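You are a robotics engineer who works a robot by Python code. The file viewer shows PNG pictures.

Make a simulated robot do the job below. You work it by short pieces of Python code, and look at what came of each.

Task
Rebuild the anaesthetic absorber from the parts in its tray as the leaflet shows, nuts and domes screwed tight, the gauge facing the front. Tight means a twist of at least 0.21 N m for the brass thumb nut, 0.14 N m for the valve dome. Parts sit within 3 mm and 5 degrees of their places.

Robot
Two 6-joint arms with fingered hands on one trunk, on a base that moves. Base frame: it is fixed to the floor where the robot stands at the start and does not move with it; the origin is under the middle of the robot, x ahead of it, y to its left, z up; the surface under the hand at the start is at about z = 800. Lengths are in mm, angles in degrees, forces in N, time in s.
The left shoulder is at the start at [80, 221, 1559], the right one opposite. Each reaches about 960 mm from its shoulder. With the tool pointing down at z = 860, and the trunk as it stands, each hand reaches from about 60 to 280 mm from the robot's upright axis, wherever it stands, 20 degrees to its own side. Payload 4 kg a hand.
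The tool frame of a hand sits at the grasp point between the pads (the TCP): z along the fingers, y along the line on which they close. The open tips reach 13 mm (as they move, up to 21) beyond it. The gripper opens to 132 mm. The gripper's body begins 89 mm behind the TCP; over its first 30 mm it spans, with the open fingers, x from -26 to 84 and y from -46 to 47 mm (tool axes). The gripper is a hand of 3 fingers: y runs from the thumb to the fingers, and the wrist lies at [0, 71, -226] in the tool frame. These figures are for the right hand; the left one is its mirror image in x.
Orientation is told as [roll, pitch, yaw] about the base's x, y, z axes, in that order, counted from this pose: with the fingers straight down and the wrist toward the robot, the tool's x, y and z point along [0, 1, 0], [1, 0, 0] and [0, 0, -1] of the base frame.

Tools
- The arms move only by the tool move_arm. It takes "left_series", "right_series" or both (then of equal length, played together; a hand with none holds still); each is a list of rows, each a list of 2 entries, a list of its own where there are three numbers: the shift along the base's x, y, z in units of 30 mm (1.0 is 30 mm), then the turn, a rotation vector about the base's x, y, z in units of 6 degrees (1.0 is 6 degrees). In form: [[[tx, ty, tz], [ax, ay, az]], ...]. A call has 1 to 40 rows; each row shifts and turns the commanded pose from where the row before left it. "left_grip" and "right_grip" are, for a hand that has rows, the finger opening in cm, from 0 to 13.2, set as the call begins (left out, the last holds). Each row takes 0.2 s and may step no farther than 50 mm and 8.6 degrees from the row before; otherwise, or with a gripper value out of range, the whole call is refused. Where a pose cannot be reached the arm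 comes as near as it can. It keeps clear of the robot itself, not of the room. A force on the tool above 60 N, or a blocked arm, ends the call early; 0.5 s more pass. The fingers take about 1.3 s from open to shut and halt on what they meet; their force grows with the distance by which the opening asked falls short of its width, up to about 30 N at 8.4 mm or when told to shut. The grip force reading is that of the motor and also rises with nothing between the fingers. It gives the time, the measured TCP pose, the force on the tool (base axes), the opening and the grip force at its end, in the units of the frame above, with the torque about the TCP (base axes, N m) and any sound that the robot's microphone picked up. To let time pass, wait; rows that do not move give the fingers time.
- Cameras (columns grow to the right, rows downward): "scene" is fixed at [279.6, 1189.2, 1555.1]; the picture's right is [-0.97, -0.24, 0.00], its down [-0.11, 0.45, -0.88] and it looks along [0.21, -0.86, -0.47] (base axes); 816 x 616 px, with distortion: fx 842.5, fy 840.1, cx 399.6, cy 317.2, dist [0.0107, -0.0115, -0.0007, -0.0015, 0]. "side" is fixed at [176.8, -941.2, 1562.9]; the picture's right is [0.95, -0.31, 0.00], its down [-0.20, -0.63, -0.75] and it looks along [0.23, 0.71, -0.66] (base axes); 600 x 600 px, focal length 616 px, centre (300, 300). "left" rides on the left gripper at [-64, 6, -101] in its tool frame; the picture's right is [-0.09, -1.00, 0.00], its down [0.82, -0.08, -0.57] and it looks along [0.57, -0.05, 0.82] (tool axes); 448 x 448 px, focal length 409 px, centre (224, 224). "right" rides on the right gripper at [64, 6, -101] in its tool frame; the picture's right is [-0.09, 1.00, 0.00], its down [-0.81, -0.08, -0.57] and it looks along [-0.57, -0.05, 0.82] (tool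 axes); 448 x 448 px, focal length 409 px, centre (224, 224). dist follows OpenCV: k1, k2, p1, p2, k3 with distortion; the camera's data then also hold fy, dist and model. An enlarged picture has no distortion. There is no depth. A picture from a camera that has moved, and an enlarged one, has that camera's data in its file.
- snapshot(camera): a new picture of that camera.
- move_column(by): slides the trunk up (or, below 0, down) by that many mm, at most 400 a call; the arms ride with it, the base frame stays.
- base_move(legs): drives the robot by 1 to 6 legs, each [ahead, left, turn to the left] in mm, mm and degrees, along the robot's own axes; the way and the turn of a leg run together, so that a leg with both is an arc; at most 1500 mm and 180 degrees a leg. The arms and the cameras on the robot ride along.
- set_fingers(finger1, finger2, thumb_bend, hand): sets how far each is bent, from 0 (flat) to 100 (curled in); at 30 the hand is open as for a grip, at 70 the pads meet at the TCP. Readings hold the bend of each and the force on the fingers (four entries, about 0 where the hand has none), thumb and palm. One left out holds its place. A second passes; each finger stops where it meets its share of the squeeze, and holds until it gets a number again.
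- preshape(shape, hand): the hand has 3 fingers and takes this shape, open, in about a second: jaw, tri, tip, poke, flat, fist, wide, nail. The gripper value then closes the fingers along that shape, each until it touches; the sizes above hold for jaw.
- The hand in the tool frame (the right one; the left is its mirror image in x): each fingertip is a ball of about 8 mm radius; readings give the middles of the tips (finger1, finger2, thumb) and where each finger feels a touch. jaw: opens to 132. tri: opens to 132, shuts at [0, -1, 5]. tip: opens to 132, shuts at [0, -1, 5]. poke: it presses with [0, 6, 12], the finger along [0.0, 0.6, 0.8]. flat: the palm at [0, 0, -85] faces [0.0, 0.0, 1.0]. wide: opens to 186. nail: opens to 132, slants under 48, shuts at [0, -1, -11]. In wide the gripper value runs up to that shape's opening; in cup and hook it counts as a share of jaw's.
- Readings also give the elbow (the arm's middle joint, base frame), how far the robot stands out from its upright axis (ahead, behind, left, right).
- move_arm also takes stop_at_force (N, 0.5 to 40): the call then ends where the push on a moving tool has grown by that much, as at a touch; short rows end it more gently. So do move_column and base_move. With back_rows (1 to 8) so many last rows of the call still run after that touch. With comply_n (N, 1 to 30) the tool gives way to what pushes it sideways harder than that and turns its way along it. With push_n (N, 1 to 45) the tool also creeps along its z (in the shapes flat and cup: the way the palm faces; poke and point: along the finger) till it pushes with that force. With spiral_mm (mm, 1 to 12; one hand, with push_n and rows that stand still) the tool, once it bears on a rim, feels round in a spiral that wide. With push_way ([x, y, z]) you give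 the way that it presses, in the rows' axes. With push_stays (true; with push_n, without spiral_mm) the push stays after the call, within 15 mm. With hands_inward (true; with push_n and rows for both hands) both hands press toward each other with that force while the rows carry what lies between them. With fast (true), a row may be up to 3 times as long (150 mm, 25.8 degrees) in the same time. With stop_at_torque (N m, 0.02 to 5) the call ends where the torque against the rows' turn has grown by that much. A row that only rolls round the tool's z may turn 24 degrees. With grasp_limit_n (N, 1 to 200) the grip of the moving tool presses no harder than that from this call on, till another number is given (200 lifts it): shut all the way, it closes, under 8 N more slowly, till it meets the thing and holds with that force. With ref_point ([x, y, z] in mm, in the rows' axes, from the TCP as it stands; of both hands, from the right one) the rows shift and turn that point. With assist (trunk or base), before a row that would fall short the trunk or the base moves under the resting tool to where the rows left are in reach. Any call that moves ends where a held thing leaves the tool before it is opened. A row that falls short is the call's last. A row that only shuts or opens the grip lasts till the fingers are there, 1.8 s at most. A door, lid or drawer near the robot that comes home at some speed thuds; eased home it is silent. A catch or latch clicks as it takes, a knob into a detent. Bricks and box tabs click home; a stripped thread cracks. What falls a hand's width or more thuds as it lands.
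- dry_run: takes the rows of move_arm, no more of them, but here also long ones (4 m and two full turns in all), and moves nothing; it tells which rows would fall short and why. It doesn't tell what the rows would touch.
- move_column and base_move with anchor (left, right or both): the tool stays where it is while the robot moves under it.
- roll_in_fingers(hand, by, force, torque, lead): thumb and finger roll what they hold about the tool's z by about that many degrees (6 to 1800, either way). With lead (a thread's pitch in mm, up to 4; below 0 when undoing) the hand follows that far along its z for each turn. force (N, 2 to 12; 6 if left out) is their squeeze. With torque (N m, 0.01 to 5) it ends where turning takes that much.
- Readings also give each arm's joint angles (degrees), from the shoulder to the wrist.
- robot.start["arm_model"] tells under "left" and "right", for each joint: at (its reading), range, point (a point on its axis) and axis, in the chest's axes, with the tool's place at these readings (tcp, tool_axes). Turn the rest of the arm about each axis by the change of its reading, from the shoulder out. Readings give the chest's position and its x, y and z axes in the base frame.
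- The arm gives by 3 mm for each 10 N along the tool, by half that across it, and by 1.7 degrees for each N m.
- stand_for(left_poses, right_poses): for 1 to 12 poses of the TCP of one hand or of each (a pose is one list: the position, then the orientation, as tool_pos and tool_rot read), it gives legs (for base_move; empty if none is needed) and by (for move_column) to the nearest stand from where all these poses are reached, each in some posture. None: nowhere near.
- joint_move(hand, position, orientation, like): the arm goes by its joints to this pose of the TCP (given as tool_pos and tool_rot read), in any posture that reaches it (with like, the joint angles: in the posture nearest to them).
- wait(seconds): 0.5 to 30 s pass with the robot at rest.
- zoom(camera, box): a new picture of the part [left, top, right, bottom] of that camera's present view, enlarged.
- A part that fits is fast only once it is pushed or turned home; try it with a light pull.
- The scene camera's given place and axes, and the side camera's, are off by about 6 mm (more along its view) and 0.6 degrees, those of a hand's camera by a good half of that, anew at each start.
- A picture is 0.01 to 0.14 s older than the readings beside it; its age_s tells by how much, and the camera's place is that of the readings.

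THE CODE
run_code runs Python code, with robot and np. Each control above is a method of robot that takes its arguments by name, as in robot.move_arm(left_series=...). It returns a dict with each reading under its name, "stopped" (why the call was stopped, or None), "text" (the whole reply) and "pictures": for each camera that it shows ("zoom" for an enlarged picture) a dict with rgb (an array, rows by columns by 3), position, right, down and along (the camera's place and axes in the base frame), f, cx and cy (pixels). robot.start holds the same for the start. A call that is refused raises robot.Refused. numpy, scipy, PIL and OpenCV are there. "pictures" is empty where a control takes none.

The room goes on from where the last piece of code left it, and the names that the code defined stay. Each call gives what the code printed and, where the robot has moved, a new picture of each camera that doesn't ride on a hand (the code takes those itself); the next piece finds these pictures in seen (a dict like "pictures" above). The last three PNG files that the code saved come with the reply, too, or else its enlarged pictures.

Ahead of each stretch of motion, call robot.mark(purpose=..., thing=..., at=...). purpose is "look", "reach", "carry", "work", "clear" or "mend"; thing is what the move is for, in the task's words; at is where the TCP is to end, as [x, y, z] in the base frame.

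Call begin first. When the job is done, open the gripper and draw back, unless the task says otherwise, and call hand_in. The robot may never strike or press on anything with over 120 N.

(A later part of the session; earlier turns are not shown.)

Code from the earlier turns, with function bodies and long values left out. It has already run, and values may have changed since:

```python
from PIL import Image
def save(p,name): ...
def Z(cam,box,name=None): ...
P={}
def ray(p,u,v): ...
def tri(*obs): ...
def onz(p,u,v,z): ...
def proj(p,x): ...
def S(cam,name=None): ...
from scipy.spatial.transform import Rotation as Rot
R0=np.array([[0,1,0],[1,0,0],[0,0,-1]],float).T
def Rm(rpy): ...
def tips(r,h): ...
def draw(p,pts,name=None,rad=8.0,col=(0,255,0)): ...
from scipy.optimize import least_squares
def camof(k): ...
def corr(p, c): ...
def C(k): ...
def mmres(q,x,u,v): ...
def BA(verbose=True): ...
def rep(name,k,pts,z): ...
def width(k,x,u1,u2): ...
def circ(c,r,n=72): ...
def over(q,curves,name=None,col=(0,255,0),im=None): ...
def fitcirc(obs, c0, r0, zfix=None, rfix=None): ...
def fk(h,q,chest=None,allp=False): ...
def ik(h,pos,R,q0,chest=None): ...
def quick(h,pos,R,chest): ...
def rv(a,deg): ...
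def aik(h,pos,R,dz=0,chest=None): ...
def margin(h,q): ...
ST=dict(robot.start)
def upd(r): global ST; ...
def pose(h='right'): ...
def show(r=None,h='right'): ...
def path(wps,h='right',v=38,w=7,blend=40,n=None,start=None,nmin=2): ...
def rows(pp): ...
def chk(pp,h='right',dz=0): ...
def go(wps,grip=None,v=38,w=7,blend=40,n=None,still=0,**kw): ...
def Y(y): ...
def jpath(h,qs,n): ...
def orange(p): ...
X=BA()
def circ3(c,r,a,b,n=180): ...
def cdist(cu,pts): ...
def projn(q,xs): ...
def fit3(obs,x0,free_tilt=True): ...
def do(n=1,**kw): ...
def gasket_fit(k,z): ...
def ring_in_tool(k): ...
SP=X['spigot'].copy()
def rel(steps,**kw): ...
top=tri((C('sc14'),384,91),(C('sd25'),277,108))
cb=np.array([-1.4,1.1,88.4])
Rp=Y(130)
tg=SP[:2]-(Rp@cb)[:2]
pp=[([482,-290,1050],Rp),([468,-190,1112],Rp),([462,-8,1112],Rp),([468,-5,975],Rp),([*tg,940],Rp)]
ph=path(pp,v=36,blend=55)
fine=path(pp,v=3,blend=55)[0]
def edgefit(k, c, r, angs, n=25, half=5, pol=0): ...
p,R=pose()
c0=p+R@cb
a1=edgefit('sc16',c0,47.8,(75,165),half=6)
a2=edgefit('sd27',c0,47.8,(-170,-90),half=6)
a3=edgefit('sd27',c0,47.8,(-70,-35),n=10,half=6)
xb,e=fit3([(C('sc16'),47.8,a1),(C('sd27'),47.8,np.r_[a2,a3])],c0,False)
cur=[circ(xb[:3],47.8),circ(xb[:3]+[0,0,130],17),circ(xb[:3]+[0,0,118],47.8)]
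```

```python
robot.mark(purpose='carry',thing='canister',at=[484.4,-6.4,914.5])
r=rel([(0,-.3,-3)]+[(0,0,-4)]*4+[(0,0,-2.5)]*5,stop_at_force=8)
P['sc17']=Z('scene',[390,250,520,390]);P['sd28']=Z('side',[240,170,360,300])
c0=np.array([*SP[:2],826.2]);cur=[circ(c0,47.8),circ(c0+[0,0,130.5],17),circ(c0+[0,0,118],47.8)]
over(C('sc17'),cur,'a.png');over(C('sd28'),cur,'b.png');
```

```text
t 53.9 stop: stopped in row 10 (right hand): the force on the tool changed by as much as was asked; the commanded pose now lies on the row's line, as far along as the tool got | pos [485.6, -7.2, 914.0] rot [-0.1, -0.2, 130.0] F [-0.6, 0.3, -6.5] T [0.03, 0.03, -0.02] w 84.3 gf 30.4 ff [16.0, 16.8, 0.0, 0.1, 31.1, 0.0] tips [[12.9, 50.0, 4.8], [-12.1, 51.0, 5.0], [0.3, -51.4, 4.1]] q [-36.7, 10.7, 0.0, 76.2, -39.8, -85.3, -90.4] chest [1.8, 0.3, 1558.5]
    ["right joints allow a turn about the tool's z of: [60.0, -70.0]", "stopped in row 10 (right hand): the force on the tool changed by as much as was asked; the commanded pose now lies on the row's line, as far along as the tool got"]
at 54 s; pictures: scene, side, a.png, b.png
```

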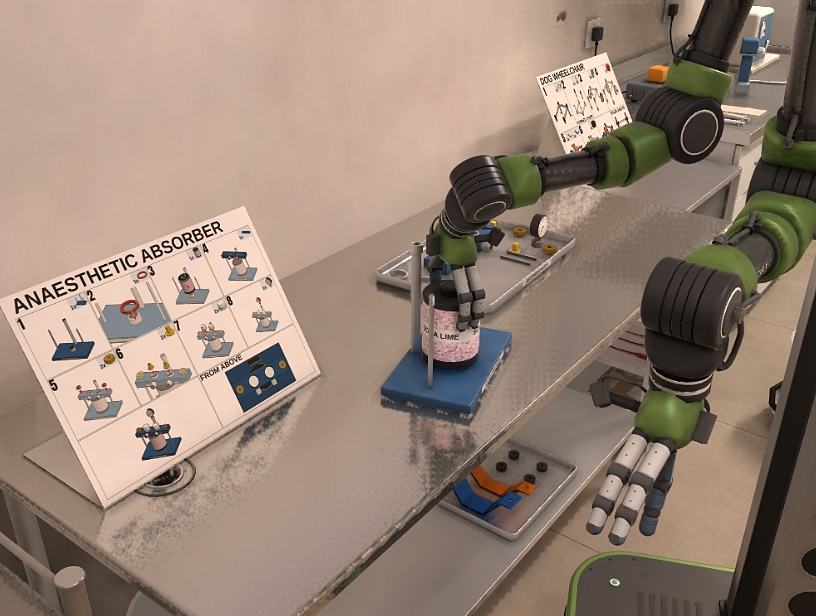

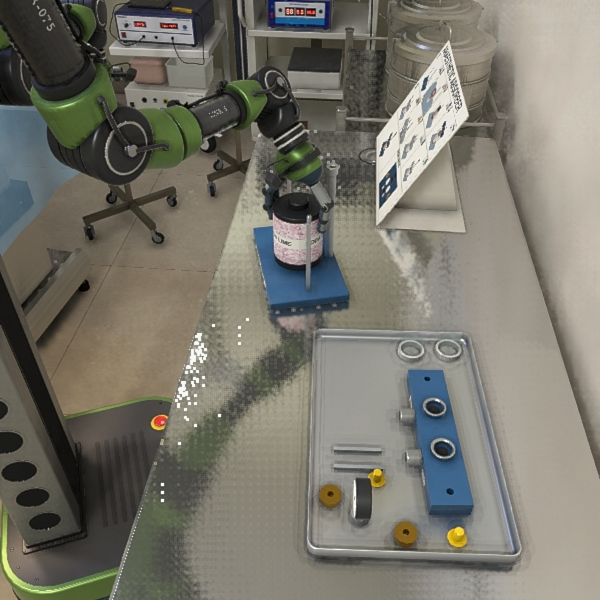

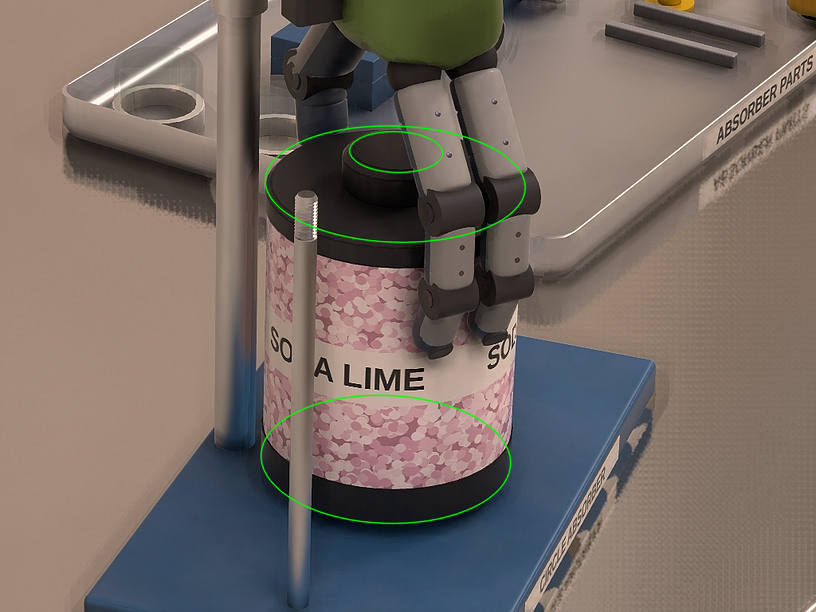

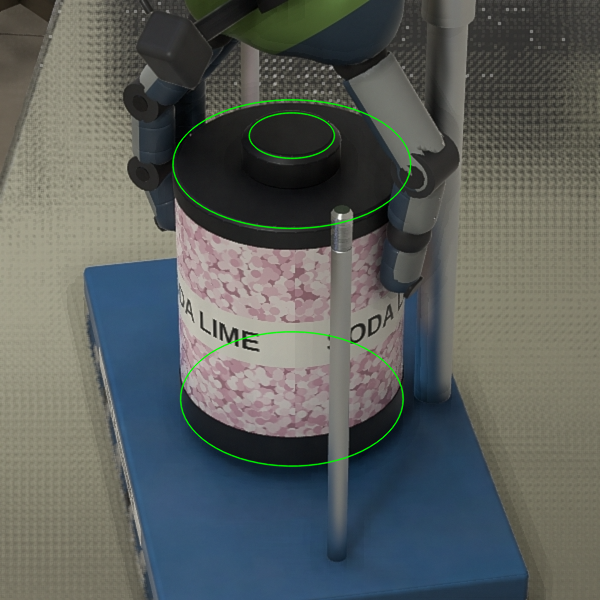

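```python
def in_tool_plane(k,u,v,pos,rot,x):
    R=Rm(rot);o,d=ray(C(k),u,v);o=R.T@(o-np.array(pos));d=R.T@d;return o+d*(x-o[0])/d[0]
print('w50 thumb k1',in_tool_plane('sd12',478,262,[467.9,-395.8,819.5],[0.3,0,128.2],10),'k2 ball',in_tool_plane('sd12',425,297,[467.9,-395.8,819.5],[0.3,0,128.2],0))
print('w50 finger k1',in_tool_plane('sd12',64,101,[467.9,-395.8,819.5],[0.3,0,128.2],22),'k2',in_tool_plane('sd12',89,200,[467.9,-395.8,819.5],[0.3,0,128.2],21))
print('w67 thumb k1',in_tool_plane('sd11',490,262,[468,-395.6,820],[0.3,0,128.2],10),'k2 ball',in_tool_plane('sd11',455,303,[468,-395.6,820],[0.3,0,128.2],0))
print('w67 finger k1',in_tool_plane('sd11',55,83,[468,-395.6,820],[0.3,0,128.2],22),'k2',in_tool_plane('sd11',63,179,[468,-395.6,820],[0.3,0,128.2],21))
print('w84 finger k1',in_tool_plane('sd28',140,103,[485,-7,914],[0,0,130],22),'k2',in_tool_plane('sd28',143,174,[485,-7,914],[0,0,130],21))
print('nail thumb k1',in_tool_plane('sd24',461,331,[482.5,-7,820.5],[0,0,121.8],10),'finger k1',in_tool_plane('sd24',74,178,[482.5,-7,820.5],[0,0,121.8],22),'k2',in_tool_plane('sd24',119,287,[482.5,-7,820.5],[0,0,121.8],21))
P['sd29']=Z('side',[385,355,495,525],'a.png')
P['sc18']=Z('scene',[400,270,500,345],'b.png')
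```

```text
w50 thumb k1 [ 10.   -55.54 -45.8 ] k2 ball [  0.   -40.1  -11.52]
w50 finger k1 [ 22.    53.05 -46.45] k2 [ 21.    44.77 -13.15]
w67 thumb k1 [ 10.   -58.5  -47.05] k2 ball [  0.   -48.06 -13.94]
w67 finger k1 [ 22.   55.9 -50.6] k2 [ 21.    52.66 -15.37]
w84 finger k1 [ 22.    58.07 -51.06] k2 [ 21.    58.73 -16.95]
nail thumb k1 [ 10.   -65.27 -54.26] finger k1 [ 22.    62.41 -52.72] k2 [ 21.    47.71 -21.8 ]
at 54 s; pictures: a.png, b.png
```

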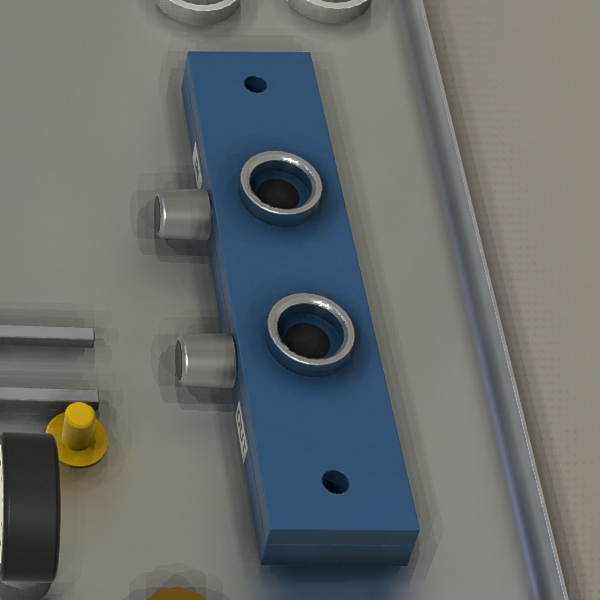

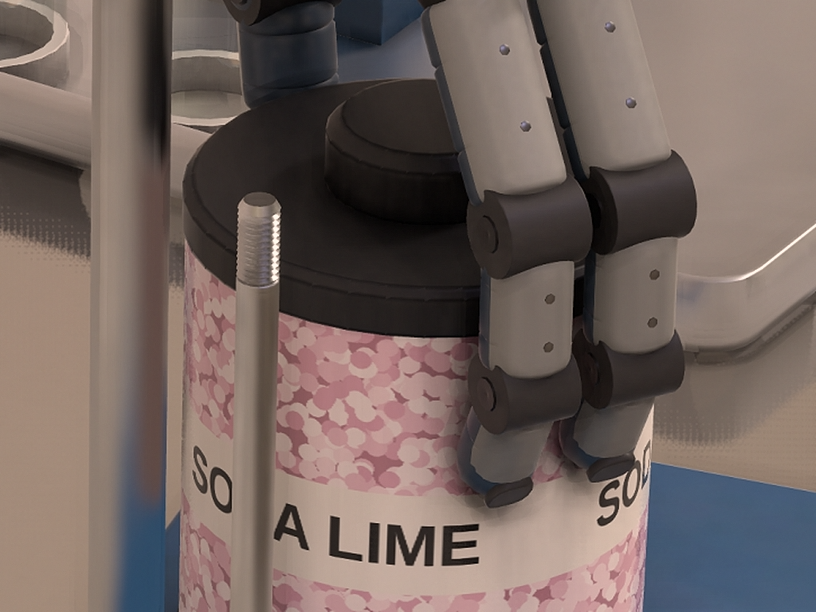

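```python
hL=onz(C('sd29'),255,84,830.1);hR=onz(C('sd29'),335,482,830.1);print(hL,hR,np.linalg.norm(hL-hR))
HC=(hL+hR)/2;HYAW=np.degrees(np.arctan2(*(hL-hR)[1::-1]))-90;print(HC,HYAW)
AC=(X['rodLtop']+X['rodRtop'])/2;AYAW=np.degrees(np.arctan2(*(X['rodLtop']-X['rodRtop'])[1::-1]))-90;print(AC,AYAW)
def Rz(a): return rv([0,0,1],a)
for u,v in [(281,180),(310,327)]: print('seat',Rz(-HYAW)@(onz(C('sd29'),u,v,839.2)-HC))
for u,v in [(160,216),(181,361)]: print('port',Rz(-HYAW)@(onz(C('sd29'),u,v,817.1)-HC))
print('post',Rz(-AYAW)@(X['post']-AC))
def chain(y,sg,x):
    k2=np.interp(y,[34,43,51,75],[42,50,58,72]);k1=np.interp(y,[34,43,51,75],[55.5,58.5,61,68])
    pts=np.array([[x,sg*y,4.6],[x,sg*k2,-13],[x,sg*k1,-47],[x,sg*35,-88]])
    out=[];rad=[]
    for a,b,ra,rb in zip(pts[:-1],pts[1:],[8.3,9.5,11],[9.5,11,10]):
        for t in np.linspace(0,1,8): out.append(a+(b-a)*t);rad.append(ra+(rb-ra)*t)
    return np.array(out),np.array(rad)
def headgrip(lean,psi,o,zb,extra=0):
    # head frame: x back, y left, origin at the top centre
    R=rv([1,0,0],-lean)@Y(180+psi)
    half=(27.5+7.5)/abs(R[0,1])
    mid=np.array([-35.,o,zb]);tcp=mid-R@np.array([0,half,4.6])
    th,rt=chain(half+extra,-1,0);th=th@R.T+tcp
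    ptop=1018.6-970.5
    dz=np.maximum(0,th[:,2]-ptop);dr=np.maximum(0,np.hypot(th[:,0]-62,th[:,1])-10.5)
    cp=(np.hypot(dz,dr)-rt).min()
    cf=99;balls=[]
    for x in (12,-12):
        yy=(-35-tcp[0]-R[0,0]*x-R[0,2]*4.6)/R[0,1]
        f,rf=chain(yy+extra,1,x);f=f@R.T+tcp;balls.append(f[0])
        for s in (36.3,-36.3):
            dr=np.maximum(0,np.hypot(f[:,1]-s,f[:,2]+13)-11);dx=np.maximum(0,-50-f[:,0]);cf=min(cf,(np.hypot(dr,dx)-rf).min())
    return R,tcp,cp,cf,th[0],balls
for lean,psi,o in [(20,0,2),(15,12,1),(20,8,1),(22,6,0),(20,12,0),(0,-25,0),(0,-20,-2),(-10,-15,0),(5,-25,0)]:
    R,tcp,cp,cf,tb,bl=headgrip(lean,psi,o,-9);_,_,cp2,cf2,_,_=headgrip(lean,psi,o,-9,6)
    out=[]
    for c,yw,z in ((HC,HYAW,830.1),(HC,HYAW,900),(AC,AYAW,970.5),(AC,AYAW,1030)):
        q=aik('right',np.r_[c[:2],z]+Rz(yw)@tcp,Rz(yw)@R);out.append(None if q is None else (int(q[5]),int(q[6])))
    print(lean,psi,o,'post %.1f %.1f port %.1f %.1f'%(cp,cp2,cf,cf2),tb,bl,out)
```

```text
[ 577.44 -379.78  830.1 ] [ 514.11 -569.39  830.1 ] 199.91042069776051
[ 545.77 -474.59  830.1 ] -18.468968359181076
[485.39  -5.88 986.08] -7.650743729593842
seat [ 0.36 37.9   9.1 ]
seat [ -0.03 -36.42   9.1 ]
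port [-48.68  35.98 -13.  ]
port [-48.88 -37.34 -13.  ]
post [61.88 -0.38 32.54]
20 0 2 post -2.1 -4.6 port 1.7 1.7 [35.  2. -9.] [array([-35.  ,  -9.28,  -4.9 ]), array([-35.  ,  13.28, -13.1 ])] [(-26, -163), (-40, -177), (-78, -134), (-86, -141)]
15 12 1 post 8.8 6.6 port 3.7 4.9 [ 35.    15.37 -12.85] [array([-35.  , -10.85,  -5.82]), array([-35.  ,  12.85, -12.18])] [(-27, 158), (-42, 158), (-71, -146), (-79, -151)]
20 8 1 post 5.7 2.8 port 3.1 3.9 [ 35.    10.24 -12.36] [array([-35.  , -10.39,  -4.86]), array([-35.  ,  12.39, -13.14])] [(-25, 177), (-40, 169), (-75, -142), (-83, -148)]
22 6 0 post 3.5 0.2 port 3.6 4.2 [ 35.     6.82 -11.76] [array([-35.  , -11.19,  -4.48]), array([-35.  ,  11.19, -13.52])] [(-25, -173), (-40, 174), (-77, -140), (-84, -147)]
20 12 0 post 9.0 6.4 port 4.2 5.3 [ 35.    13.98 -14.09] [array([-35.  , -11.53,  -4.8 ]), array([-35.  ,  11.53, -13.2 ])] [(-26, 168), (-41, 163), (-73, -146), (-81, -152)]
0 -25 0 post 19.9 20.1 port 4.1 1.6 [ 35.   -32.64  -9.  ] [array([-35.  , -13.24,  -9.  ]), array([-35.  ,  13.24,  -9.  ])] [(-29, -150), (-43, -158), (-80, -111), (-88, -117)]
0 -20 -2 post 13.7 13.8 port 2.6 4.5 [ 35.   -27.48  -9.  ] [array([-35.  , -14.77,  -9.  ]), array([-35.  ,  10.77,  -9.  ])] [(-27, -160), (-42, -165), (-77, -116), (-85, -121)]
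-10 -15 0 post 10.2 8.7 port 4.8 4.1 [ 35.   -18.47 -12.26] [array([-35.  , -12.23, -11.16]), array([-35.  ,  12.23,  -6.84])] [(-28, 171), (-43, 177), (-68, -120), (-76, -124)]
5 -25 0 post 15.3 15.4 port 3.5 1.1 [ 35.   -32.52  -6.16] [array([-35.  , -13.19,  -7.85]), array([-35.  ,  13.19, -10.15])] [(-30, -142), (-43, -153), (-83, -112), (-91, -118)]
at 54 s; pictures: none, as the robot has not moved
```

```python
RH,tcpH,cp,cf,tb,bl=headgrip(0,-18,-1,-11);print(cp,cf,tb,bl,tcpH,headgrip(0,-18,-1,-11,7)[2:4])
Rg=Rz(HYAW)@RH;pg=HC+Rz(HYAW)@tcpH;print(pg)
pp=[([485,-7,1025],Y(130)),([505,-250,1010],Y(134)),([*pg[:2],910],Rg),([*pg[:2],862],Rg)]
ph=path(pp,v=42,blend=50);chk(ph)
print(robot.dry_run(right_series=rows(path(pp+[(pg,Rg)],v=42,blend=50)))['text'])
```

```text
9.452658074521779 3.4704564759108862 [ 35.   -23.74 -11.  ] [array([-35.  , -13.62, -11.  ]), array([-35.  ,  11.62, -11.  ])] [  0.   -12.37  -6.4 ] (np.float64(9.569310650187319), np.float64(3.1930143399220228))
[ 541.85 -486.32  823.7 ]
n 18 margins [30, 28, 24, 19, 18, 21, 24, 28, 32, 36, 37, 31, 26, 20, 14, 7, 3, 3, 4] max joint step 9.5 end q [  28.95   16.48    0.     58.78   -8.27  -35.93 -167.54]
every row is in reach
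right fingertips at the last pose, as now bent (base frame): [[493.0, -466.0, 819.0], [507.0, -446.0, 819.0], [582.0, -517.0, 820.0]]
at 54 s; pictures: scene, side
```

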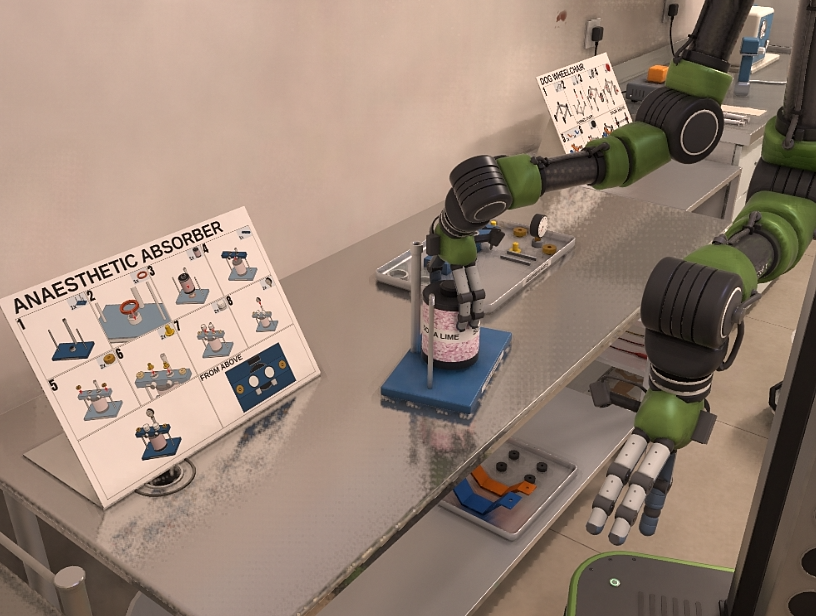

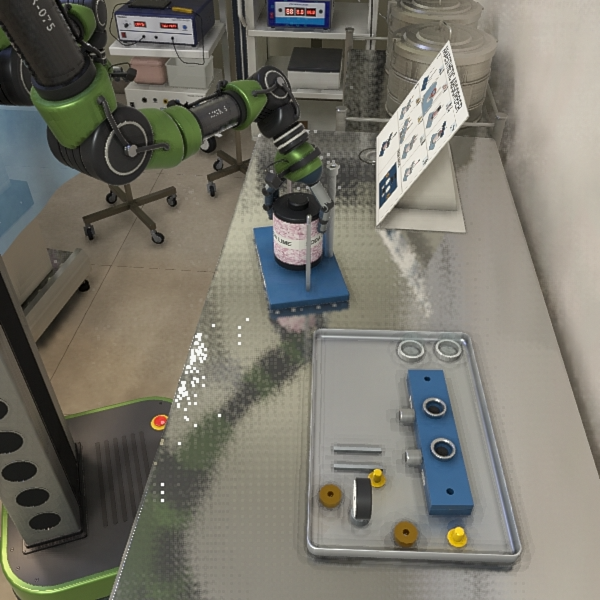

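```python
RH,tcpH,cp,cf,tb,bl=headgrip(0,-19,-1,-11);Rg=Rz(HYAW)@RH;pg=HC+Rz(HYAW)@tcpH
robot.mark(purpose='clear',thing='canister',at=[485,-7,1020])
rel([(0,0,-.6),(0,0,0),(0,0,0)],grip=110)
robot.mark(purpose='reach',thing='head block',at=[*pg[:2],866])
pp=[([485,-7,1030],Y(130)),([505,-250,1010],Y(134)),([*pg[:2],910],Rg),([*pg[:2],866],Rg)]
go(pp,v=42,blend=50)
P['R18']=Z('right',[0,0,448,448])
def headcurves(c,yw,Rt=None):
    R=Rz(yw) if Rt is None else Rt
    L=[np.array([[-27.5,-122.5,0],[27.5,-122.5,0],[27.5,122.5,0],[-27.5,122.5,0],[-27.5,-122.5,0]]),circ([0,100,0],5),circ([0,-100,0],5),circ([0,37,9.1],17.4),circ([0,-37,9.1],17.4),np.array([[-27.5,-122.5,-26],[27.5,-122.5,-26],[27.5,122.5,-26],[-27.5,122.5,-26],[-27.5,-122.5,-26]])]
    t=np.linspace(0,2*np.pi,40)
    L+=[np.c_[-49+0*t,s+10*np.cos(t),-13+10*np.sin(t)] for s in (37,-37)]
    out=[]
    for l in L:
        if len(l)==5: l=np.vstack([np.linspace(l[i],l[i+1],12) for i in range(4)])
        out.append(l@R.T+c)
    return out
Image.fromarray(over(C('R18'),headcurves(HC,HYAW))).resize((896,896),Image.LANCZOS).save('a.png')
P['sc19']=Z('scene',[390,250,520,390]);c0=np.array([*SP[:2],826.2]);cur=[circ(c0,47.8),circ(c0+[0,0,130.5],17),circ(c0+[0,0,118],47.8)];over(C('sc19'),cur,'b.png');
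```

```text
t 55.5 stop: None | pos [483.6, -7.0, 912.9] rot [-0.2, -0.1, 130.0] F [0.9, 0.0, -0.7] T [-0.05, 0.0, -0.01] w 110.1 gf 0.0 ff [0.1, 0.0, 0.0, 0.0, 0.0, 0.0] tips [[12.5, 61.8, 6.0], [-11.3, 61.7, 5.8], [-0.2, -63.7, 3.7]] q [-36.7, 10.7, 0.0, 75.9, -39.9, -85.0, -90.2] chest [1.9, 1.3, 1559.4]
    ["right joints allow a turn about the tool's z of: [60.0, -70.0]"]
t 59.6 stop: None | pos [540.8, -488.1, 866.8] rot [0.2, -0.1, 142.5] F [0.6, 0.0, -0.6] T [0.03, 0.0, -0.02] w 110.1 gf 0.0 ff [0.1, 0.1, 0.0, 0.1, 0.1, 0.0] tips [[11.3, 62.9, 6.3], [-11.3, 61.7, 5.8], [-0.2, -63.7, 3.7]] q [28.8, 15.8, 0.0, 60.8, -9.3, -37.3, -166.0] chest [2.4, -0.8, 1559.0]
    ["right joints allow a turn about the tool's z of: [90.0, 0.0]"]
at 60 s; pictures: scene, side, a.png, b.png
```

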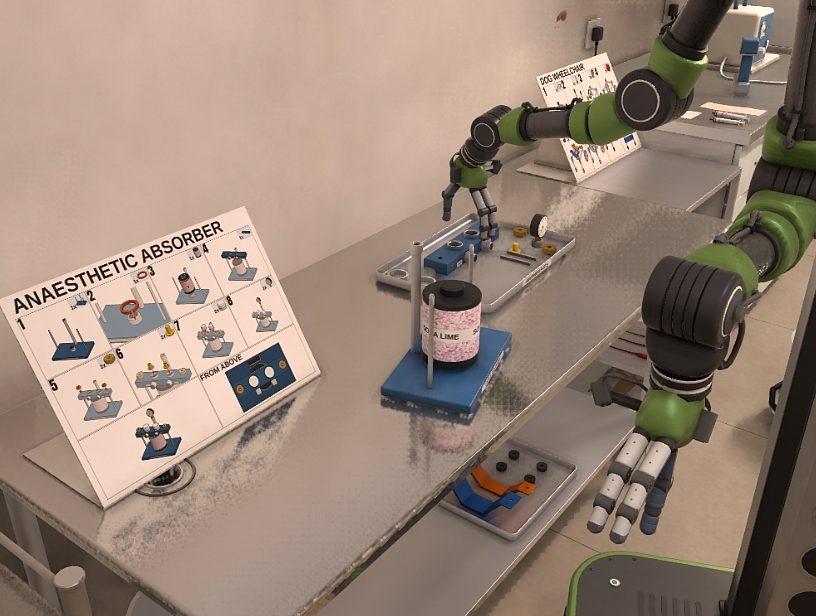

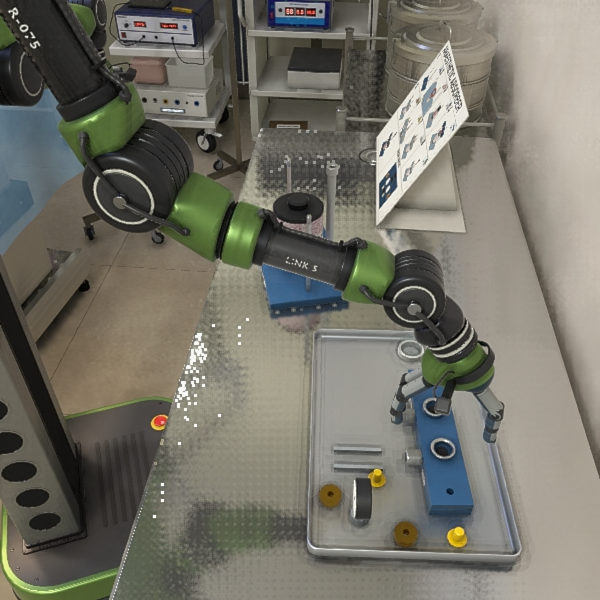

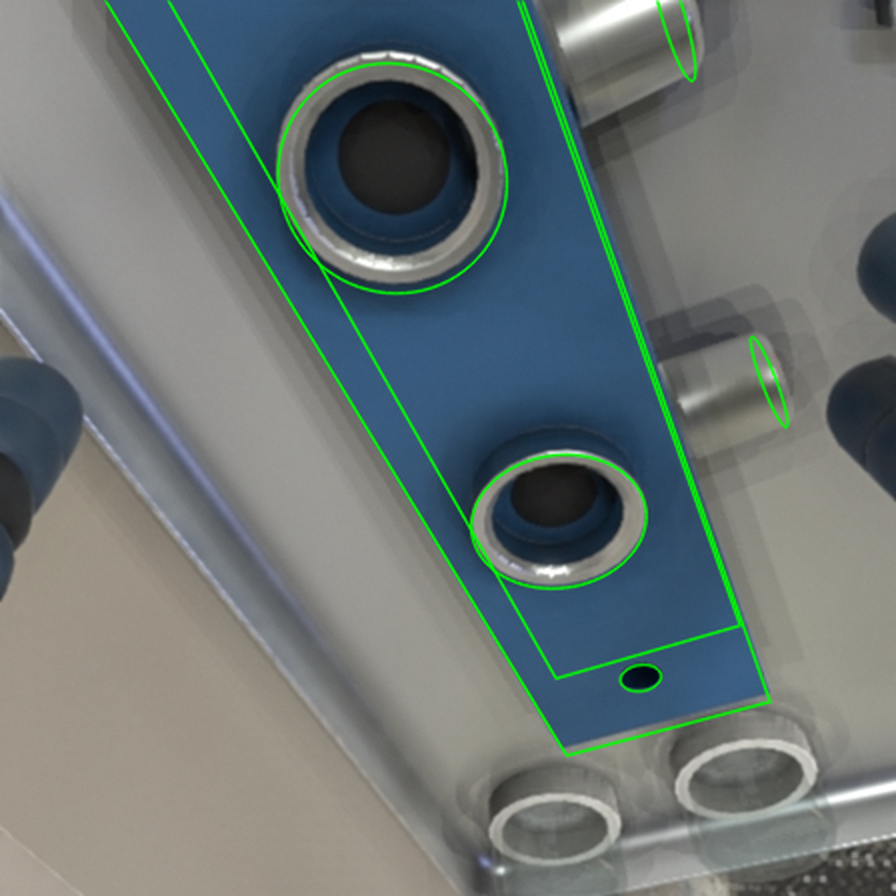

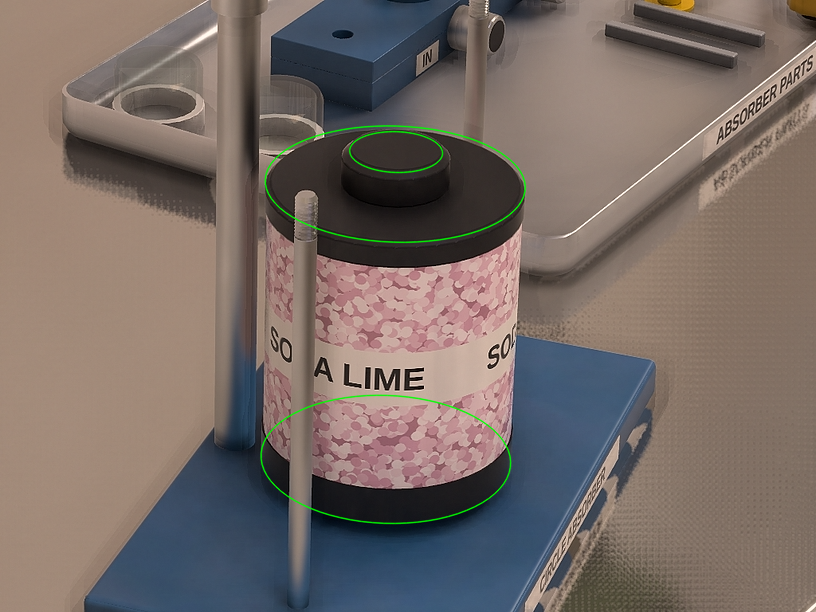

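```python
robot.mark(purpose='reach',thing='head block',at=list(pg))
go([([*pg[:2],845],Rg),(pg,Rg)],grip=72,v=10,blend=10,stop_at_force=5)
P['R19']=Z('right',[0,0,448,448]);P['sd30']=Z('side',[385,375,495,485],'b.png')
a=draw(C('R19'),tips(ST,'right'));Image.fromarray(over(C('R19'),headcurves(HC,HYAW),im=a)).resize((896,896),Image.LANCZOS).save('a.png')
print([Rz(-HYAW)@(t-HC) for t in tips(ST,'right')])
```

```text
t 61.9 stop: None | pos [543.0, -486.6, 822.4] rot [-0.2, 0.1, 142.5] F [0.0, 0.8, -0.4] T [0.01, 0.01, 0.0] w 74.0 gf 0.0 ff [0.0, 0.0, 0.0, 0.0, 0.0, 0.0] tips [[11.4, 43.7, 6.3], [-12.4, 43.8, 6.9], [-0.1, -44.5, 4.5]] q [28.9, 19.8, 0.0, 46.8, -11.7, -27.3, -162.8] chest [2.7, -0.9, 1559.0]
    ["right joints allow a turn about the tool's z of: [60.0, 0.0]"]
[array([-43.83,  -8.78, -14.12]), array([-36.17,  13.75, -14.63]), array([ 43.29, -26.68, -12.12])]
at 62 s; pictures: scene, side, b.png, a.png
```

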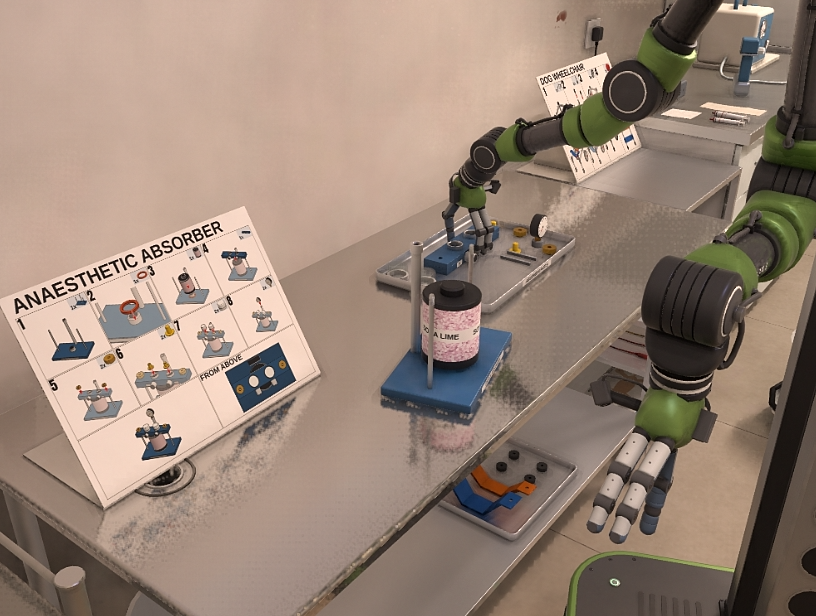

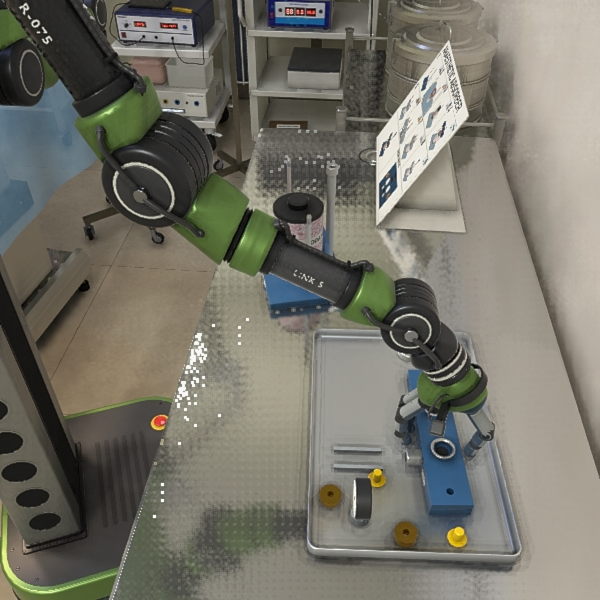

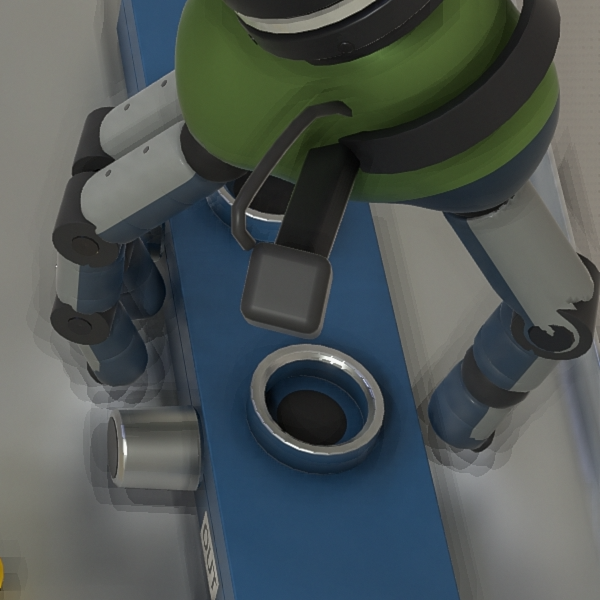

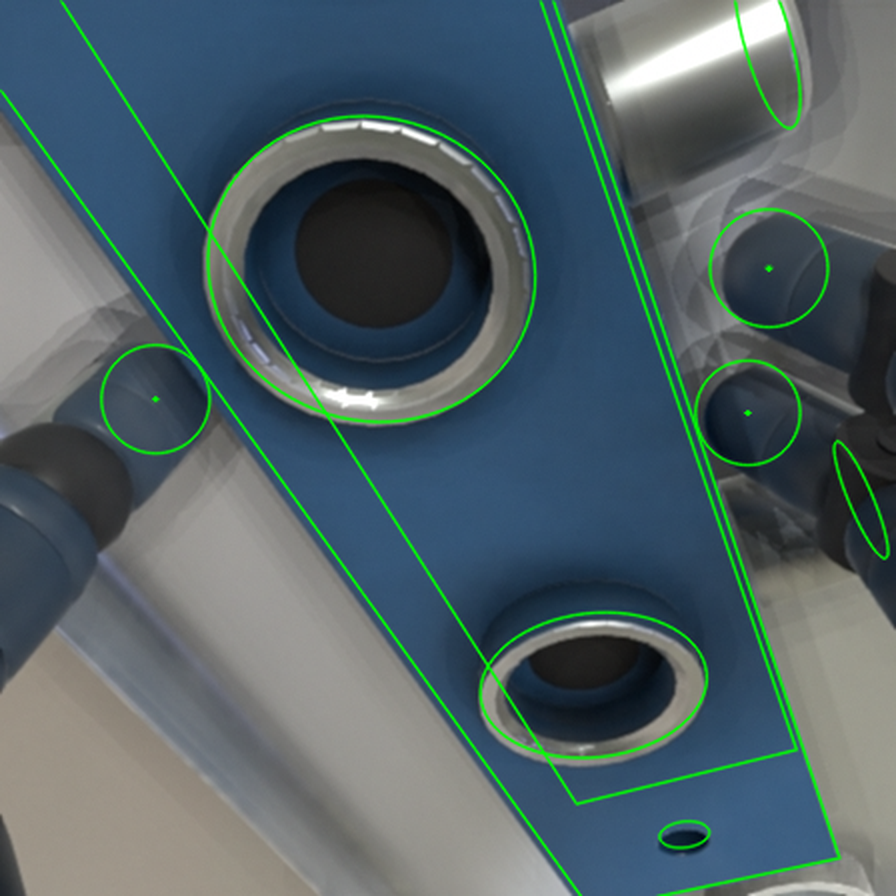

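```python
rel([(-.5,0,1.5)]+[(0,0,0)]*7,grip=0)
P['R20']=Z('right',[0,0,448,448]);P['sd31']=Z('side',[385,355,495,525]);over(C('sd31'),headcurves(HC,HYAW),'b.png')
a=draw(C('R20'),tips(ST,'right'));Image.fromarray(over(C('R20'),headcurves(HC,HYAW),im=a)).resize((896,896),Image.LANCZOS).save('a.png')
```

```text
t 64.2 stop: None | pos [542.5, -486.5, 822.8] rot [-0.2, -0.2, 142.8] F [-0.9, 0.4, -1.9] T [0.06, 0.04, 0.07] w 53.9 gf 30.2 ff [14.8, 13.1, 0.1, 0.0, 27.3, 0.1] tips [[12.0, 32.7, 5.4], [-12.1, 40.0, 4.7], [0.2, -32.8, 2.5]] q [28.9, 19.7, 0.0, 47.1, -11.3, -27.6, -163.3] chest [2.8, -1.2, 1558.9]
    ["right joints allow a turn about the tool's z of: [60.0, 0.0]"]
at 64 s; pictures: scene, side, b.png, a.png
```

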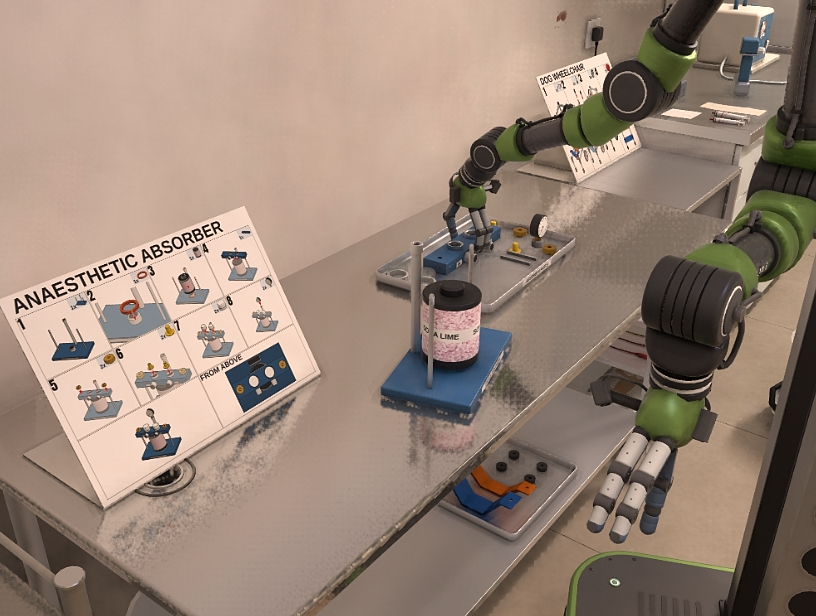

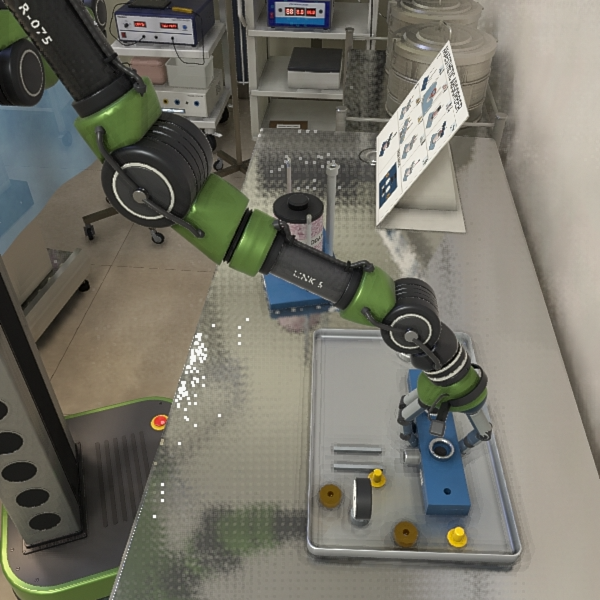

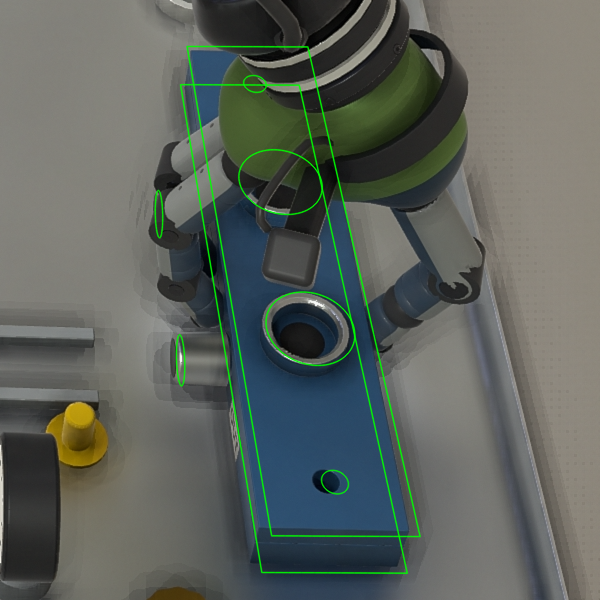

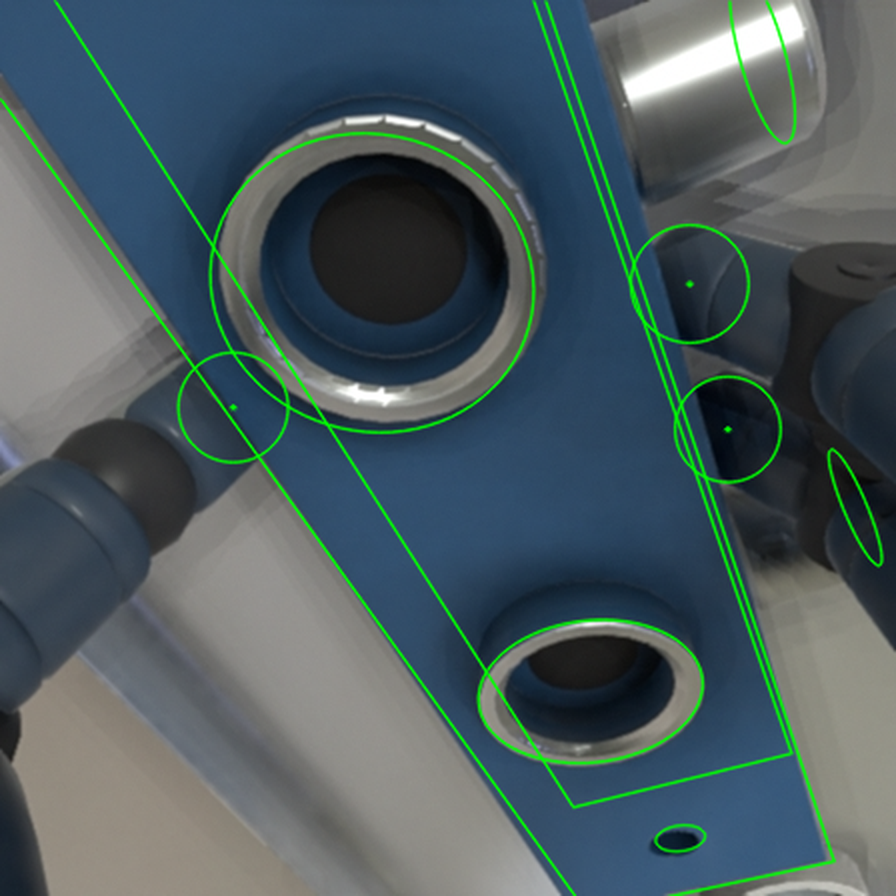

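```python
robot.mark(purpose='carry',thing='head block',at=[540,-480,862])
rel([(0,0,2),(0,0,6),(-.5,1,10),(-1,2,12),(-1,2,9)])
P['R21']=Z('right',[0,0,448,448]);P['sd32']=Z('side',[385,340,505,520],'b.png');P['sc20']=Z('scene',[405,180,525,270],'c.png')
Image.fromarray(P['R21']['rgb']).resize((896,896),Image.LANCZOS).save('a.png')
```

```text
t 65.9 stop: None | pos [540.5, -483.1, 865.3] rot [-0.2, 0.1, 142.5] F [-0.1, 0.2, -6.7] T [-0.08, 0.02, -0.01] w 53.6 gf 30.0 ff [14.8, 12.7, 0.0, 0.0, 27.3, 0.0] tips [[12.0, 32.7, 5.4], [-12.1, 40.0, 4.7], [0.2, -32.8, 2.5]] q [28.4, 14.6, 0.0, 62.2, -9.5, -37.3, -165.4] chest [4.2, -1.0, 1559.6]
    ["right joints allow a turn about the tool's z of: [90.0, 0.0]"]
at 66 s; pictures: scene, side, b.png, c.png, a.png
```

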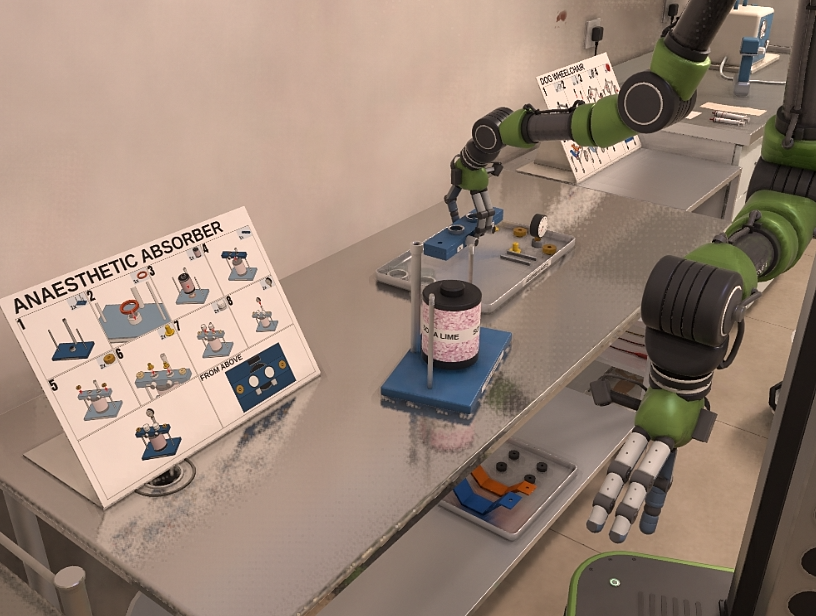

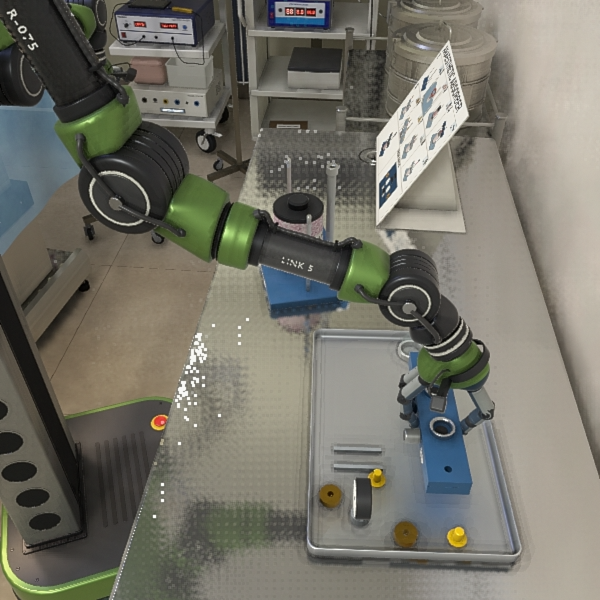

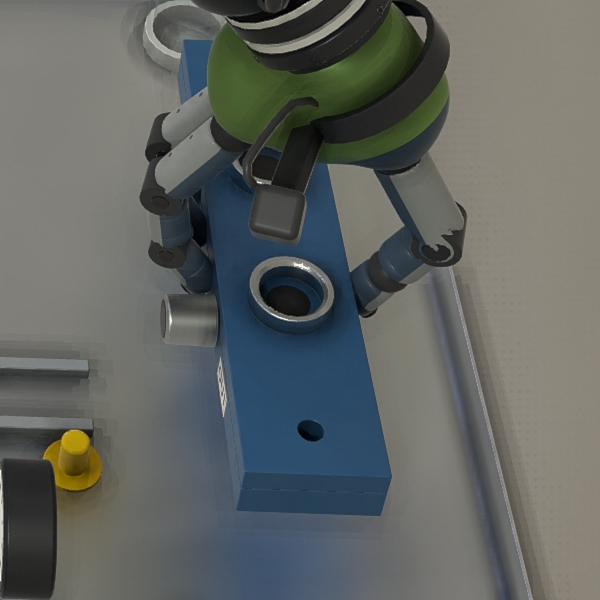

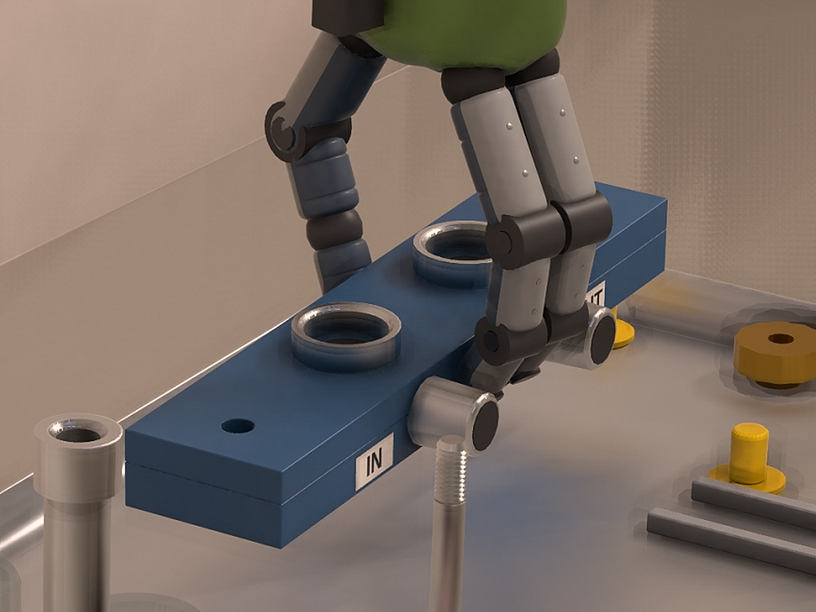

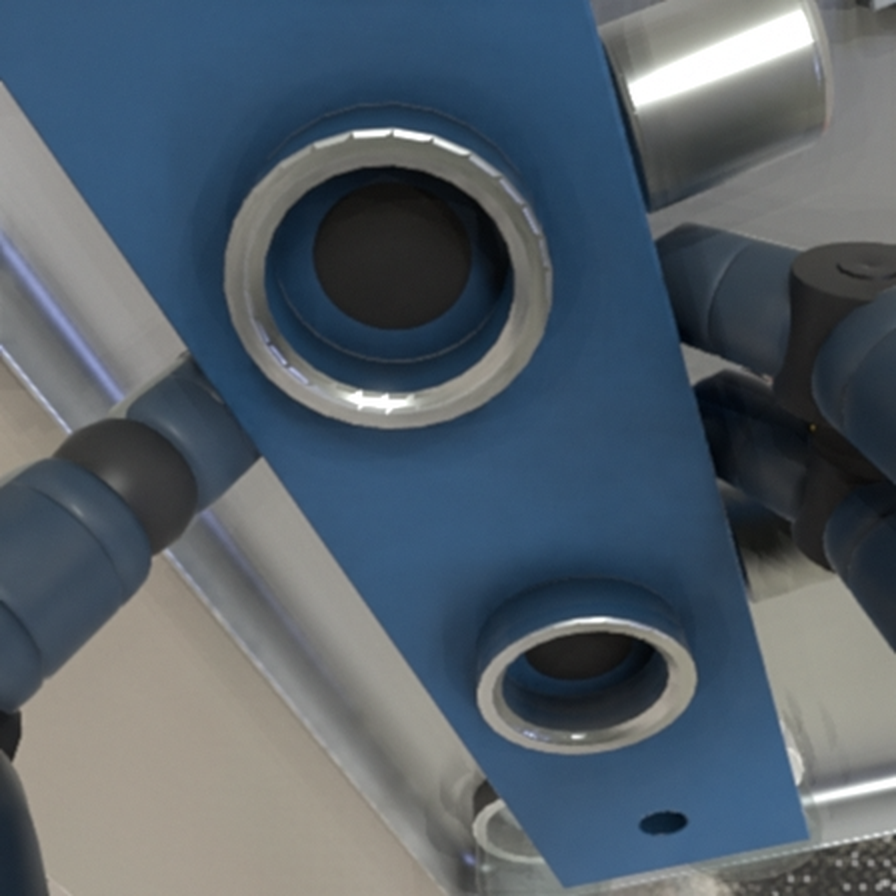

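```python
HM={'tBL':[27.5,120,0],'tFL':[-27.5,120,0],'tFR':[-27.5,-120,0],'tBR':[27.5,-120,0],'bBL':[27.5,120,-26],'bFL':[-27.5,120,-26],'bFR':[-27.5,-120,-26],'bBR':[27.5,-120,-26],'hL':[0,100,0],'hR':[0,-100,0],'sL':[0,37,9.1],'sR':[0,-37,9.1]}
def headfit(obs,c0,yw0):
    def f(x):
        R=Rot.from_euler('xyz',x[3:],degrees=True).as_matrix()
        return np.concatenate([mmres(C(k),x[:3]+R@HM[n],u,v) for k,n,u,v in obs])
    s=least_squares(f,np.r_[c0,0,0,yw0]);print('head',s.x,'res',np.abs(s.fun).reshape(-1,2).max(1))
    return s.x[:3],Rot.from_euler('xyz',s.x[3:],degrees=True).as_matrix()
hc,hRm=headfit([('sc20','tBL',126,430),('sc20','tFL',281,473),('sc20','tFR',667,198),('sc20','bFL',281,548),('sc20','bBL',126,505),('sc20','hL',238,426),('sc20','sL',346,323),
('sd32','tFR',246,474),('sd32','tBR',391,477),('sd32','bFR',238,511),('sd32','bBR',381,516),('sd32','tFL',183,40),('sd32','hR',310,430),('sd32','sR',292,288)],HC+[0,0,40],HYAW)
p,R=pose();hT=R.T@(hc-p);hRT=R.T@hRm
Rw=Rz(AYAW)@hRT.T;pw=np.r_[AC[:2],970.5]-Rw@hT
print(pw,Rot.from_matrix(Rw@R0.T).as_euler('xyz',degrees=True))
th,rt=chain(34,-1,0);th=th@Rw.T+pw
print('thumb-post',(np.hypot(np.maximum(0,th[:,2]-1018.6),np.maximum(0,np.linalg.norm(th[:,:2]-X['post'][:2],axis=1)-10.5))-rt).min())
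```

```text
head [ 542.38 -468.83  870.89   -2.59   -0.7   -20.5 ] res [0.45 0.25 0.25 0.7  0.25 0.13 0.23 0.61 0.26 0.6  0.3  0.4  0.34 0.32]
[486.7  -19.94 964.24] [ -2.47  -1.32 155.39]
thumb-post 10.458275889448059
at 66 s; pictures: none, as the robot has not moved
```

```python
hv=pw+[0,0,51]
pp=[([520,-430,950],R),([480,-300,1040],Rot.from_rotvec(.5*Rot.from_matrix(Rw@R.T).as_rotvec()).as_matrix()@R),([474,-140,1045],Rw),([*(hv[:2]-[2,4]),1043],Rw),(hv,Rw)]
ph=path(pp,v=30,blend=60);chk(ph)
fp,fR=path(pp,v=3,blend=60);cl={}
for nm,rad in (('rodRtop',4),('rodLtop',4),('post',10.5)):
    cs=[]
    for x,Rr in zip(fp,fR.as_matrix()):
        l=(Rr@hRT).T@(X[nm]-(x+Rr@hT));cs.append(max(abs(l[0]+11)-38.5-rad,abs(l[1])-120-rad,-26-l[2]))
    print(nm,min(cs),fp[int(np.argmin(cs))])
robot.mark(purpose='carry',thing='head block',at=list(hv))
go(pp,v=30,blend=60)
P['sc21']=Z('scene',[395,215,515,305],'a.png');P['sd33']=Z('side',[260,130,360,230],'b.png');P['R22']=Z('right',[0,0,448,448],'c.png')
```

```text
n 21 margins [6, 6, 7, 7, 9, 9, 10, 11, 12, 13, 16, 18, 21, 25, 28, 31, 33, 32, 31, 30, 32, 33] max joint step 7.9 end q [ -32.58    4.25    0.    100.8   -30.76  -81.4  -123.7 ]
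rodRtop 9.46290504804437 [ 486.7   -19.94 1015.24]
rodLtop 9.372212397969285 [ 486.7   -19.94 1015.24]
post 13.960573689878366 [ 475.59 -161.42 1044.04]
t 71.4 stop: None | pos [486.8, -17.7, 1013.5] rot [-2.7, -1.4, 155.5] F [1.1, 0.1, -4.9] T [-0.06, 0.01, 0.01] w 52.6 gf 29.8 ff [14.9, 12.1, 0.0, 0.0, 27.1, 0.0] tips [[12.0, 31.7, 5.6], [-11.8, 39.0, 4.9], [0.2, -32.8, 2.5]] q [-32.8, 4.3, 0.0, 101.1, -30.8, -81.5, -123.6] chest [1.6, 0.6, 1559.5]
    ["right joints allow a turn about the tool's z of: [50.0, -40.0]"]
at 71 s; pictures: scene, side, a.png, b.png, c.png
```

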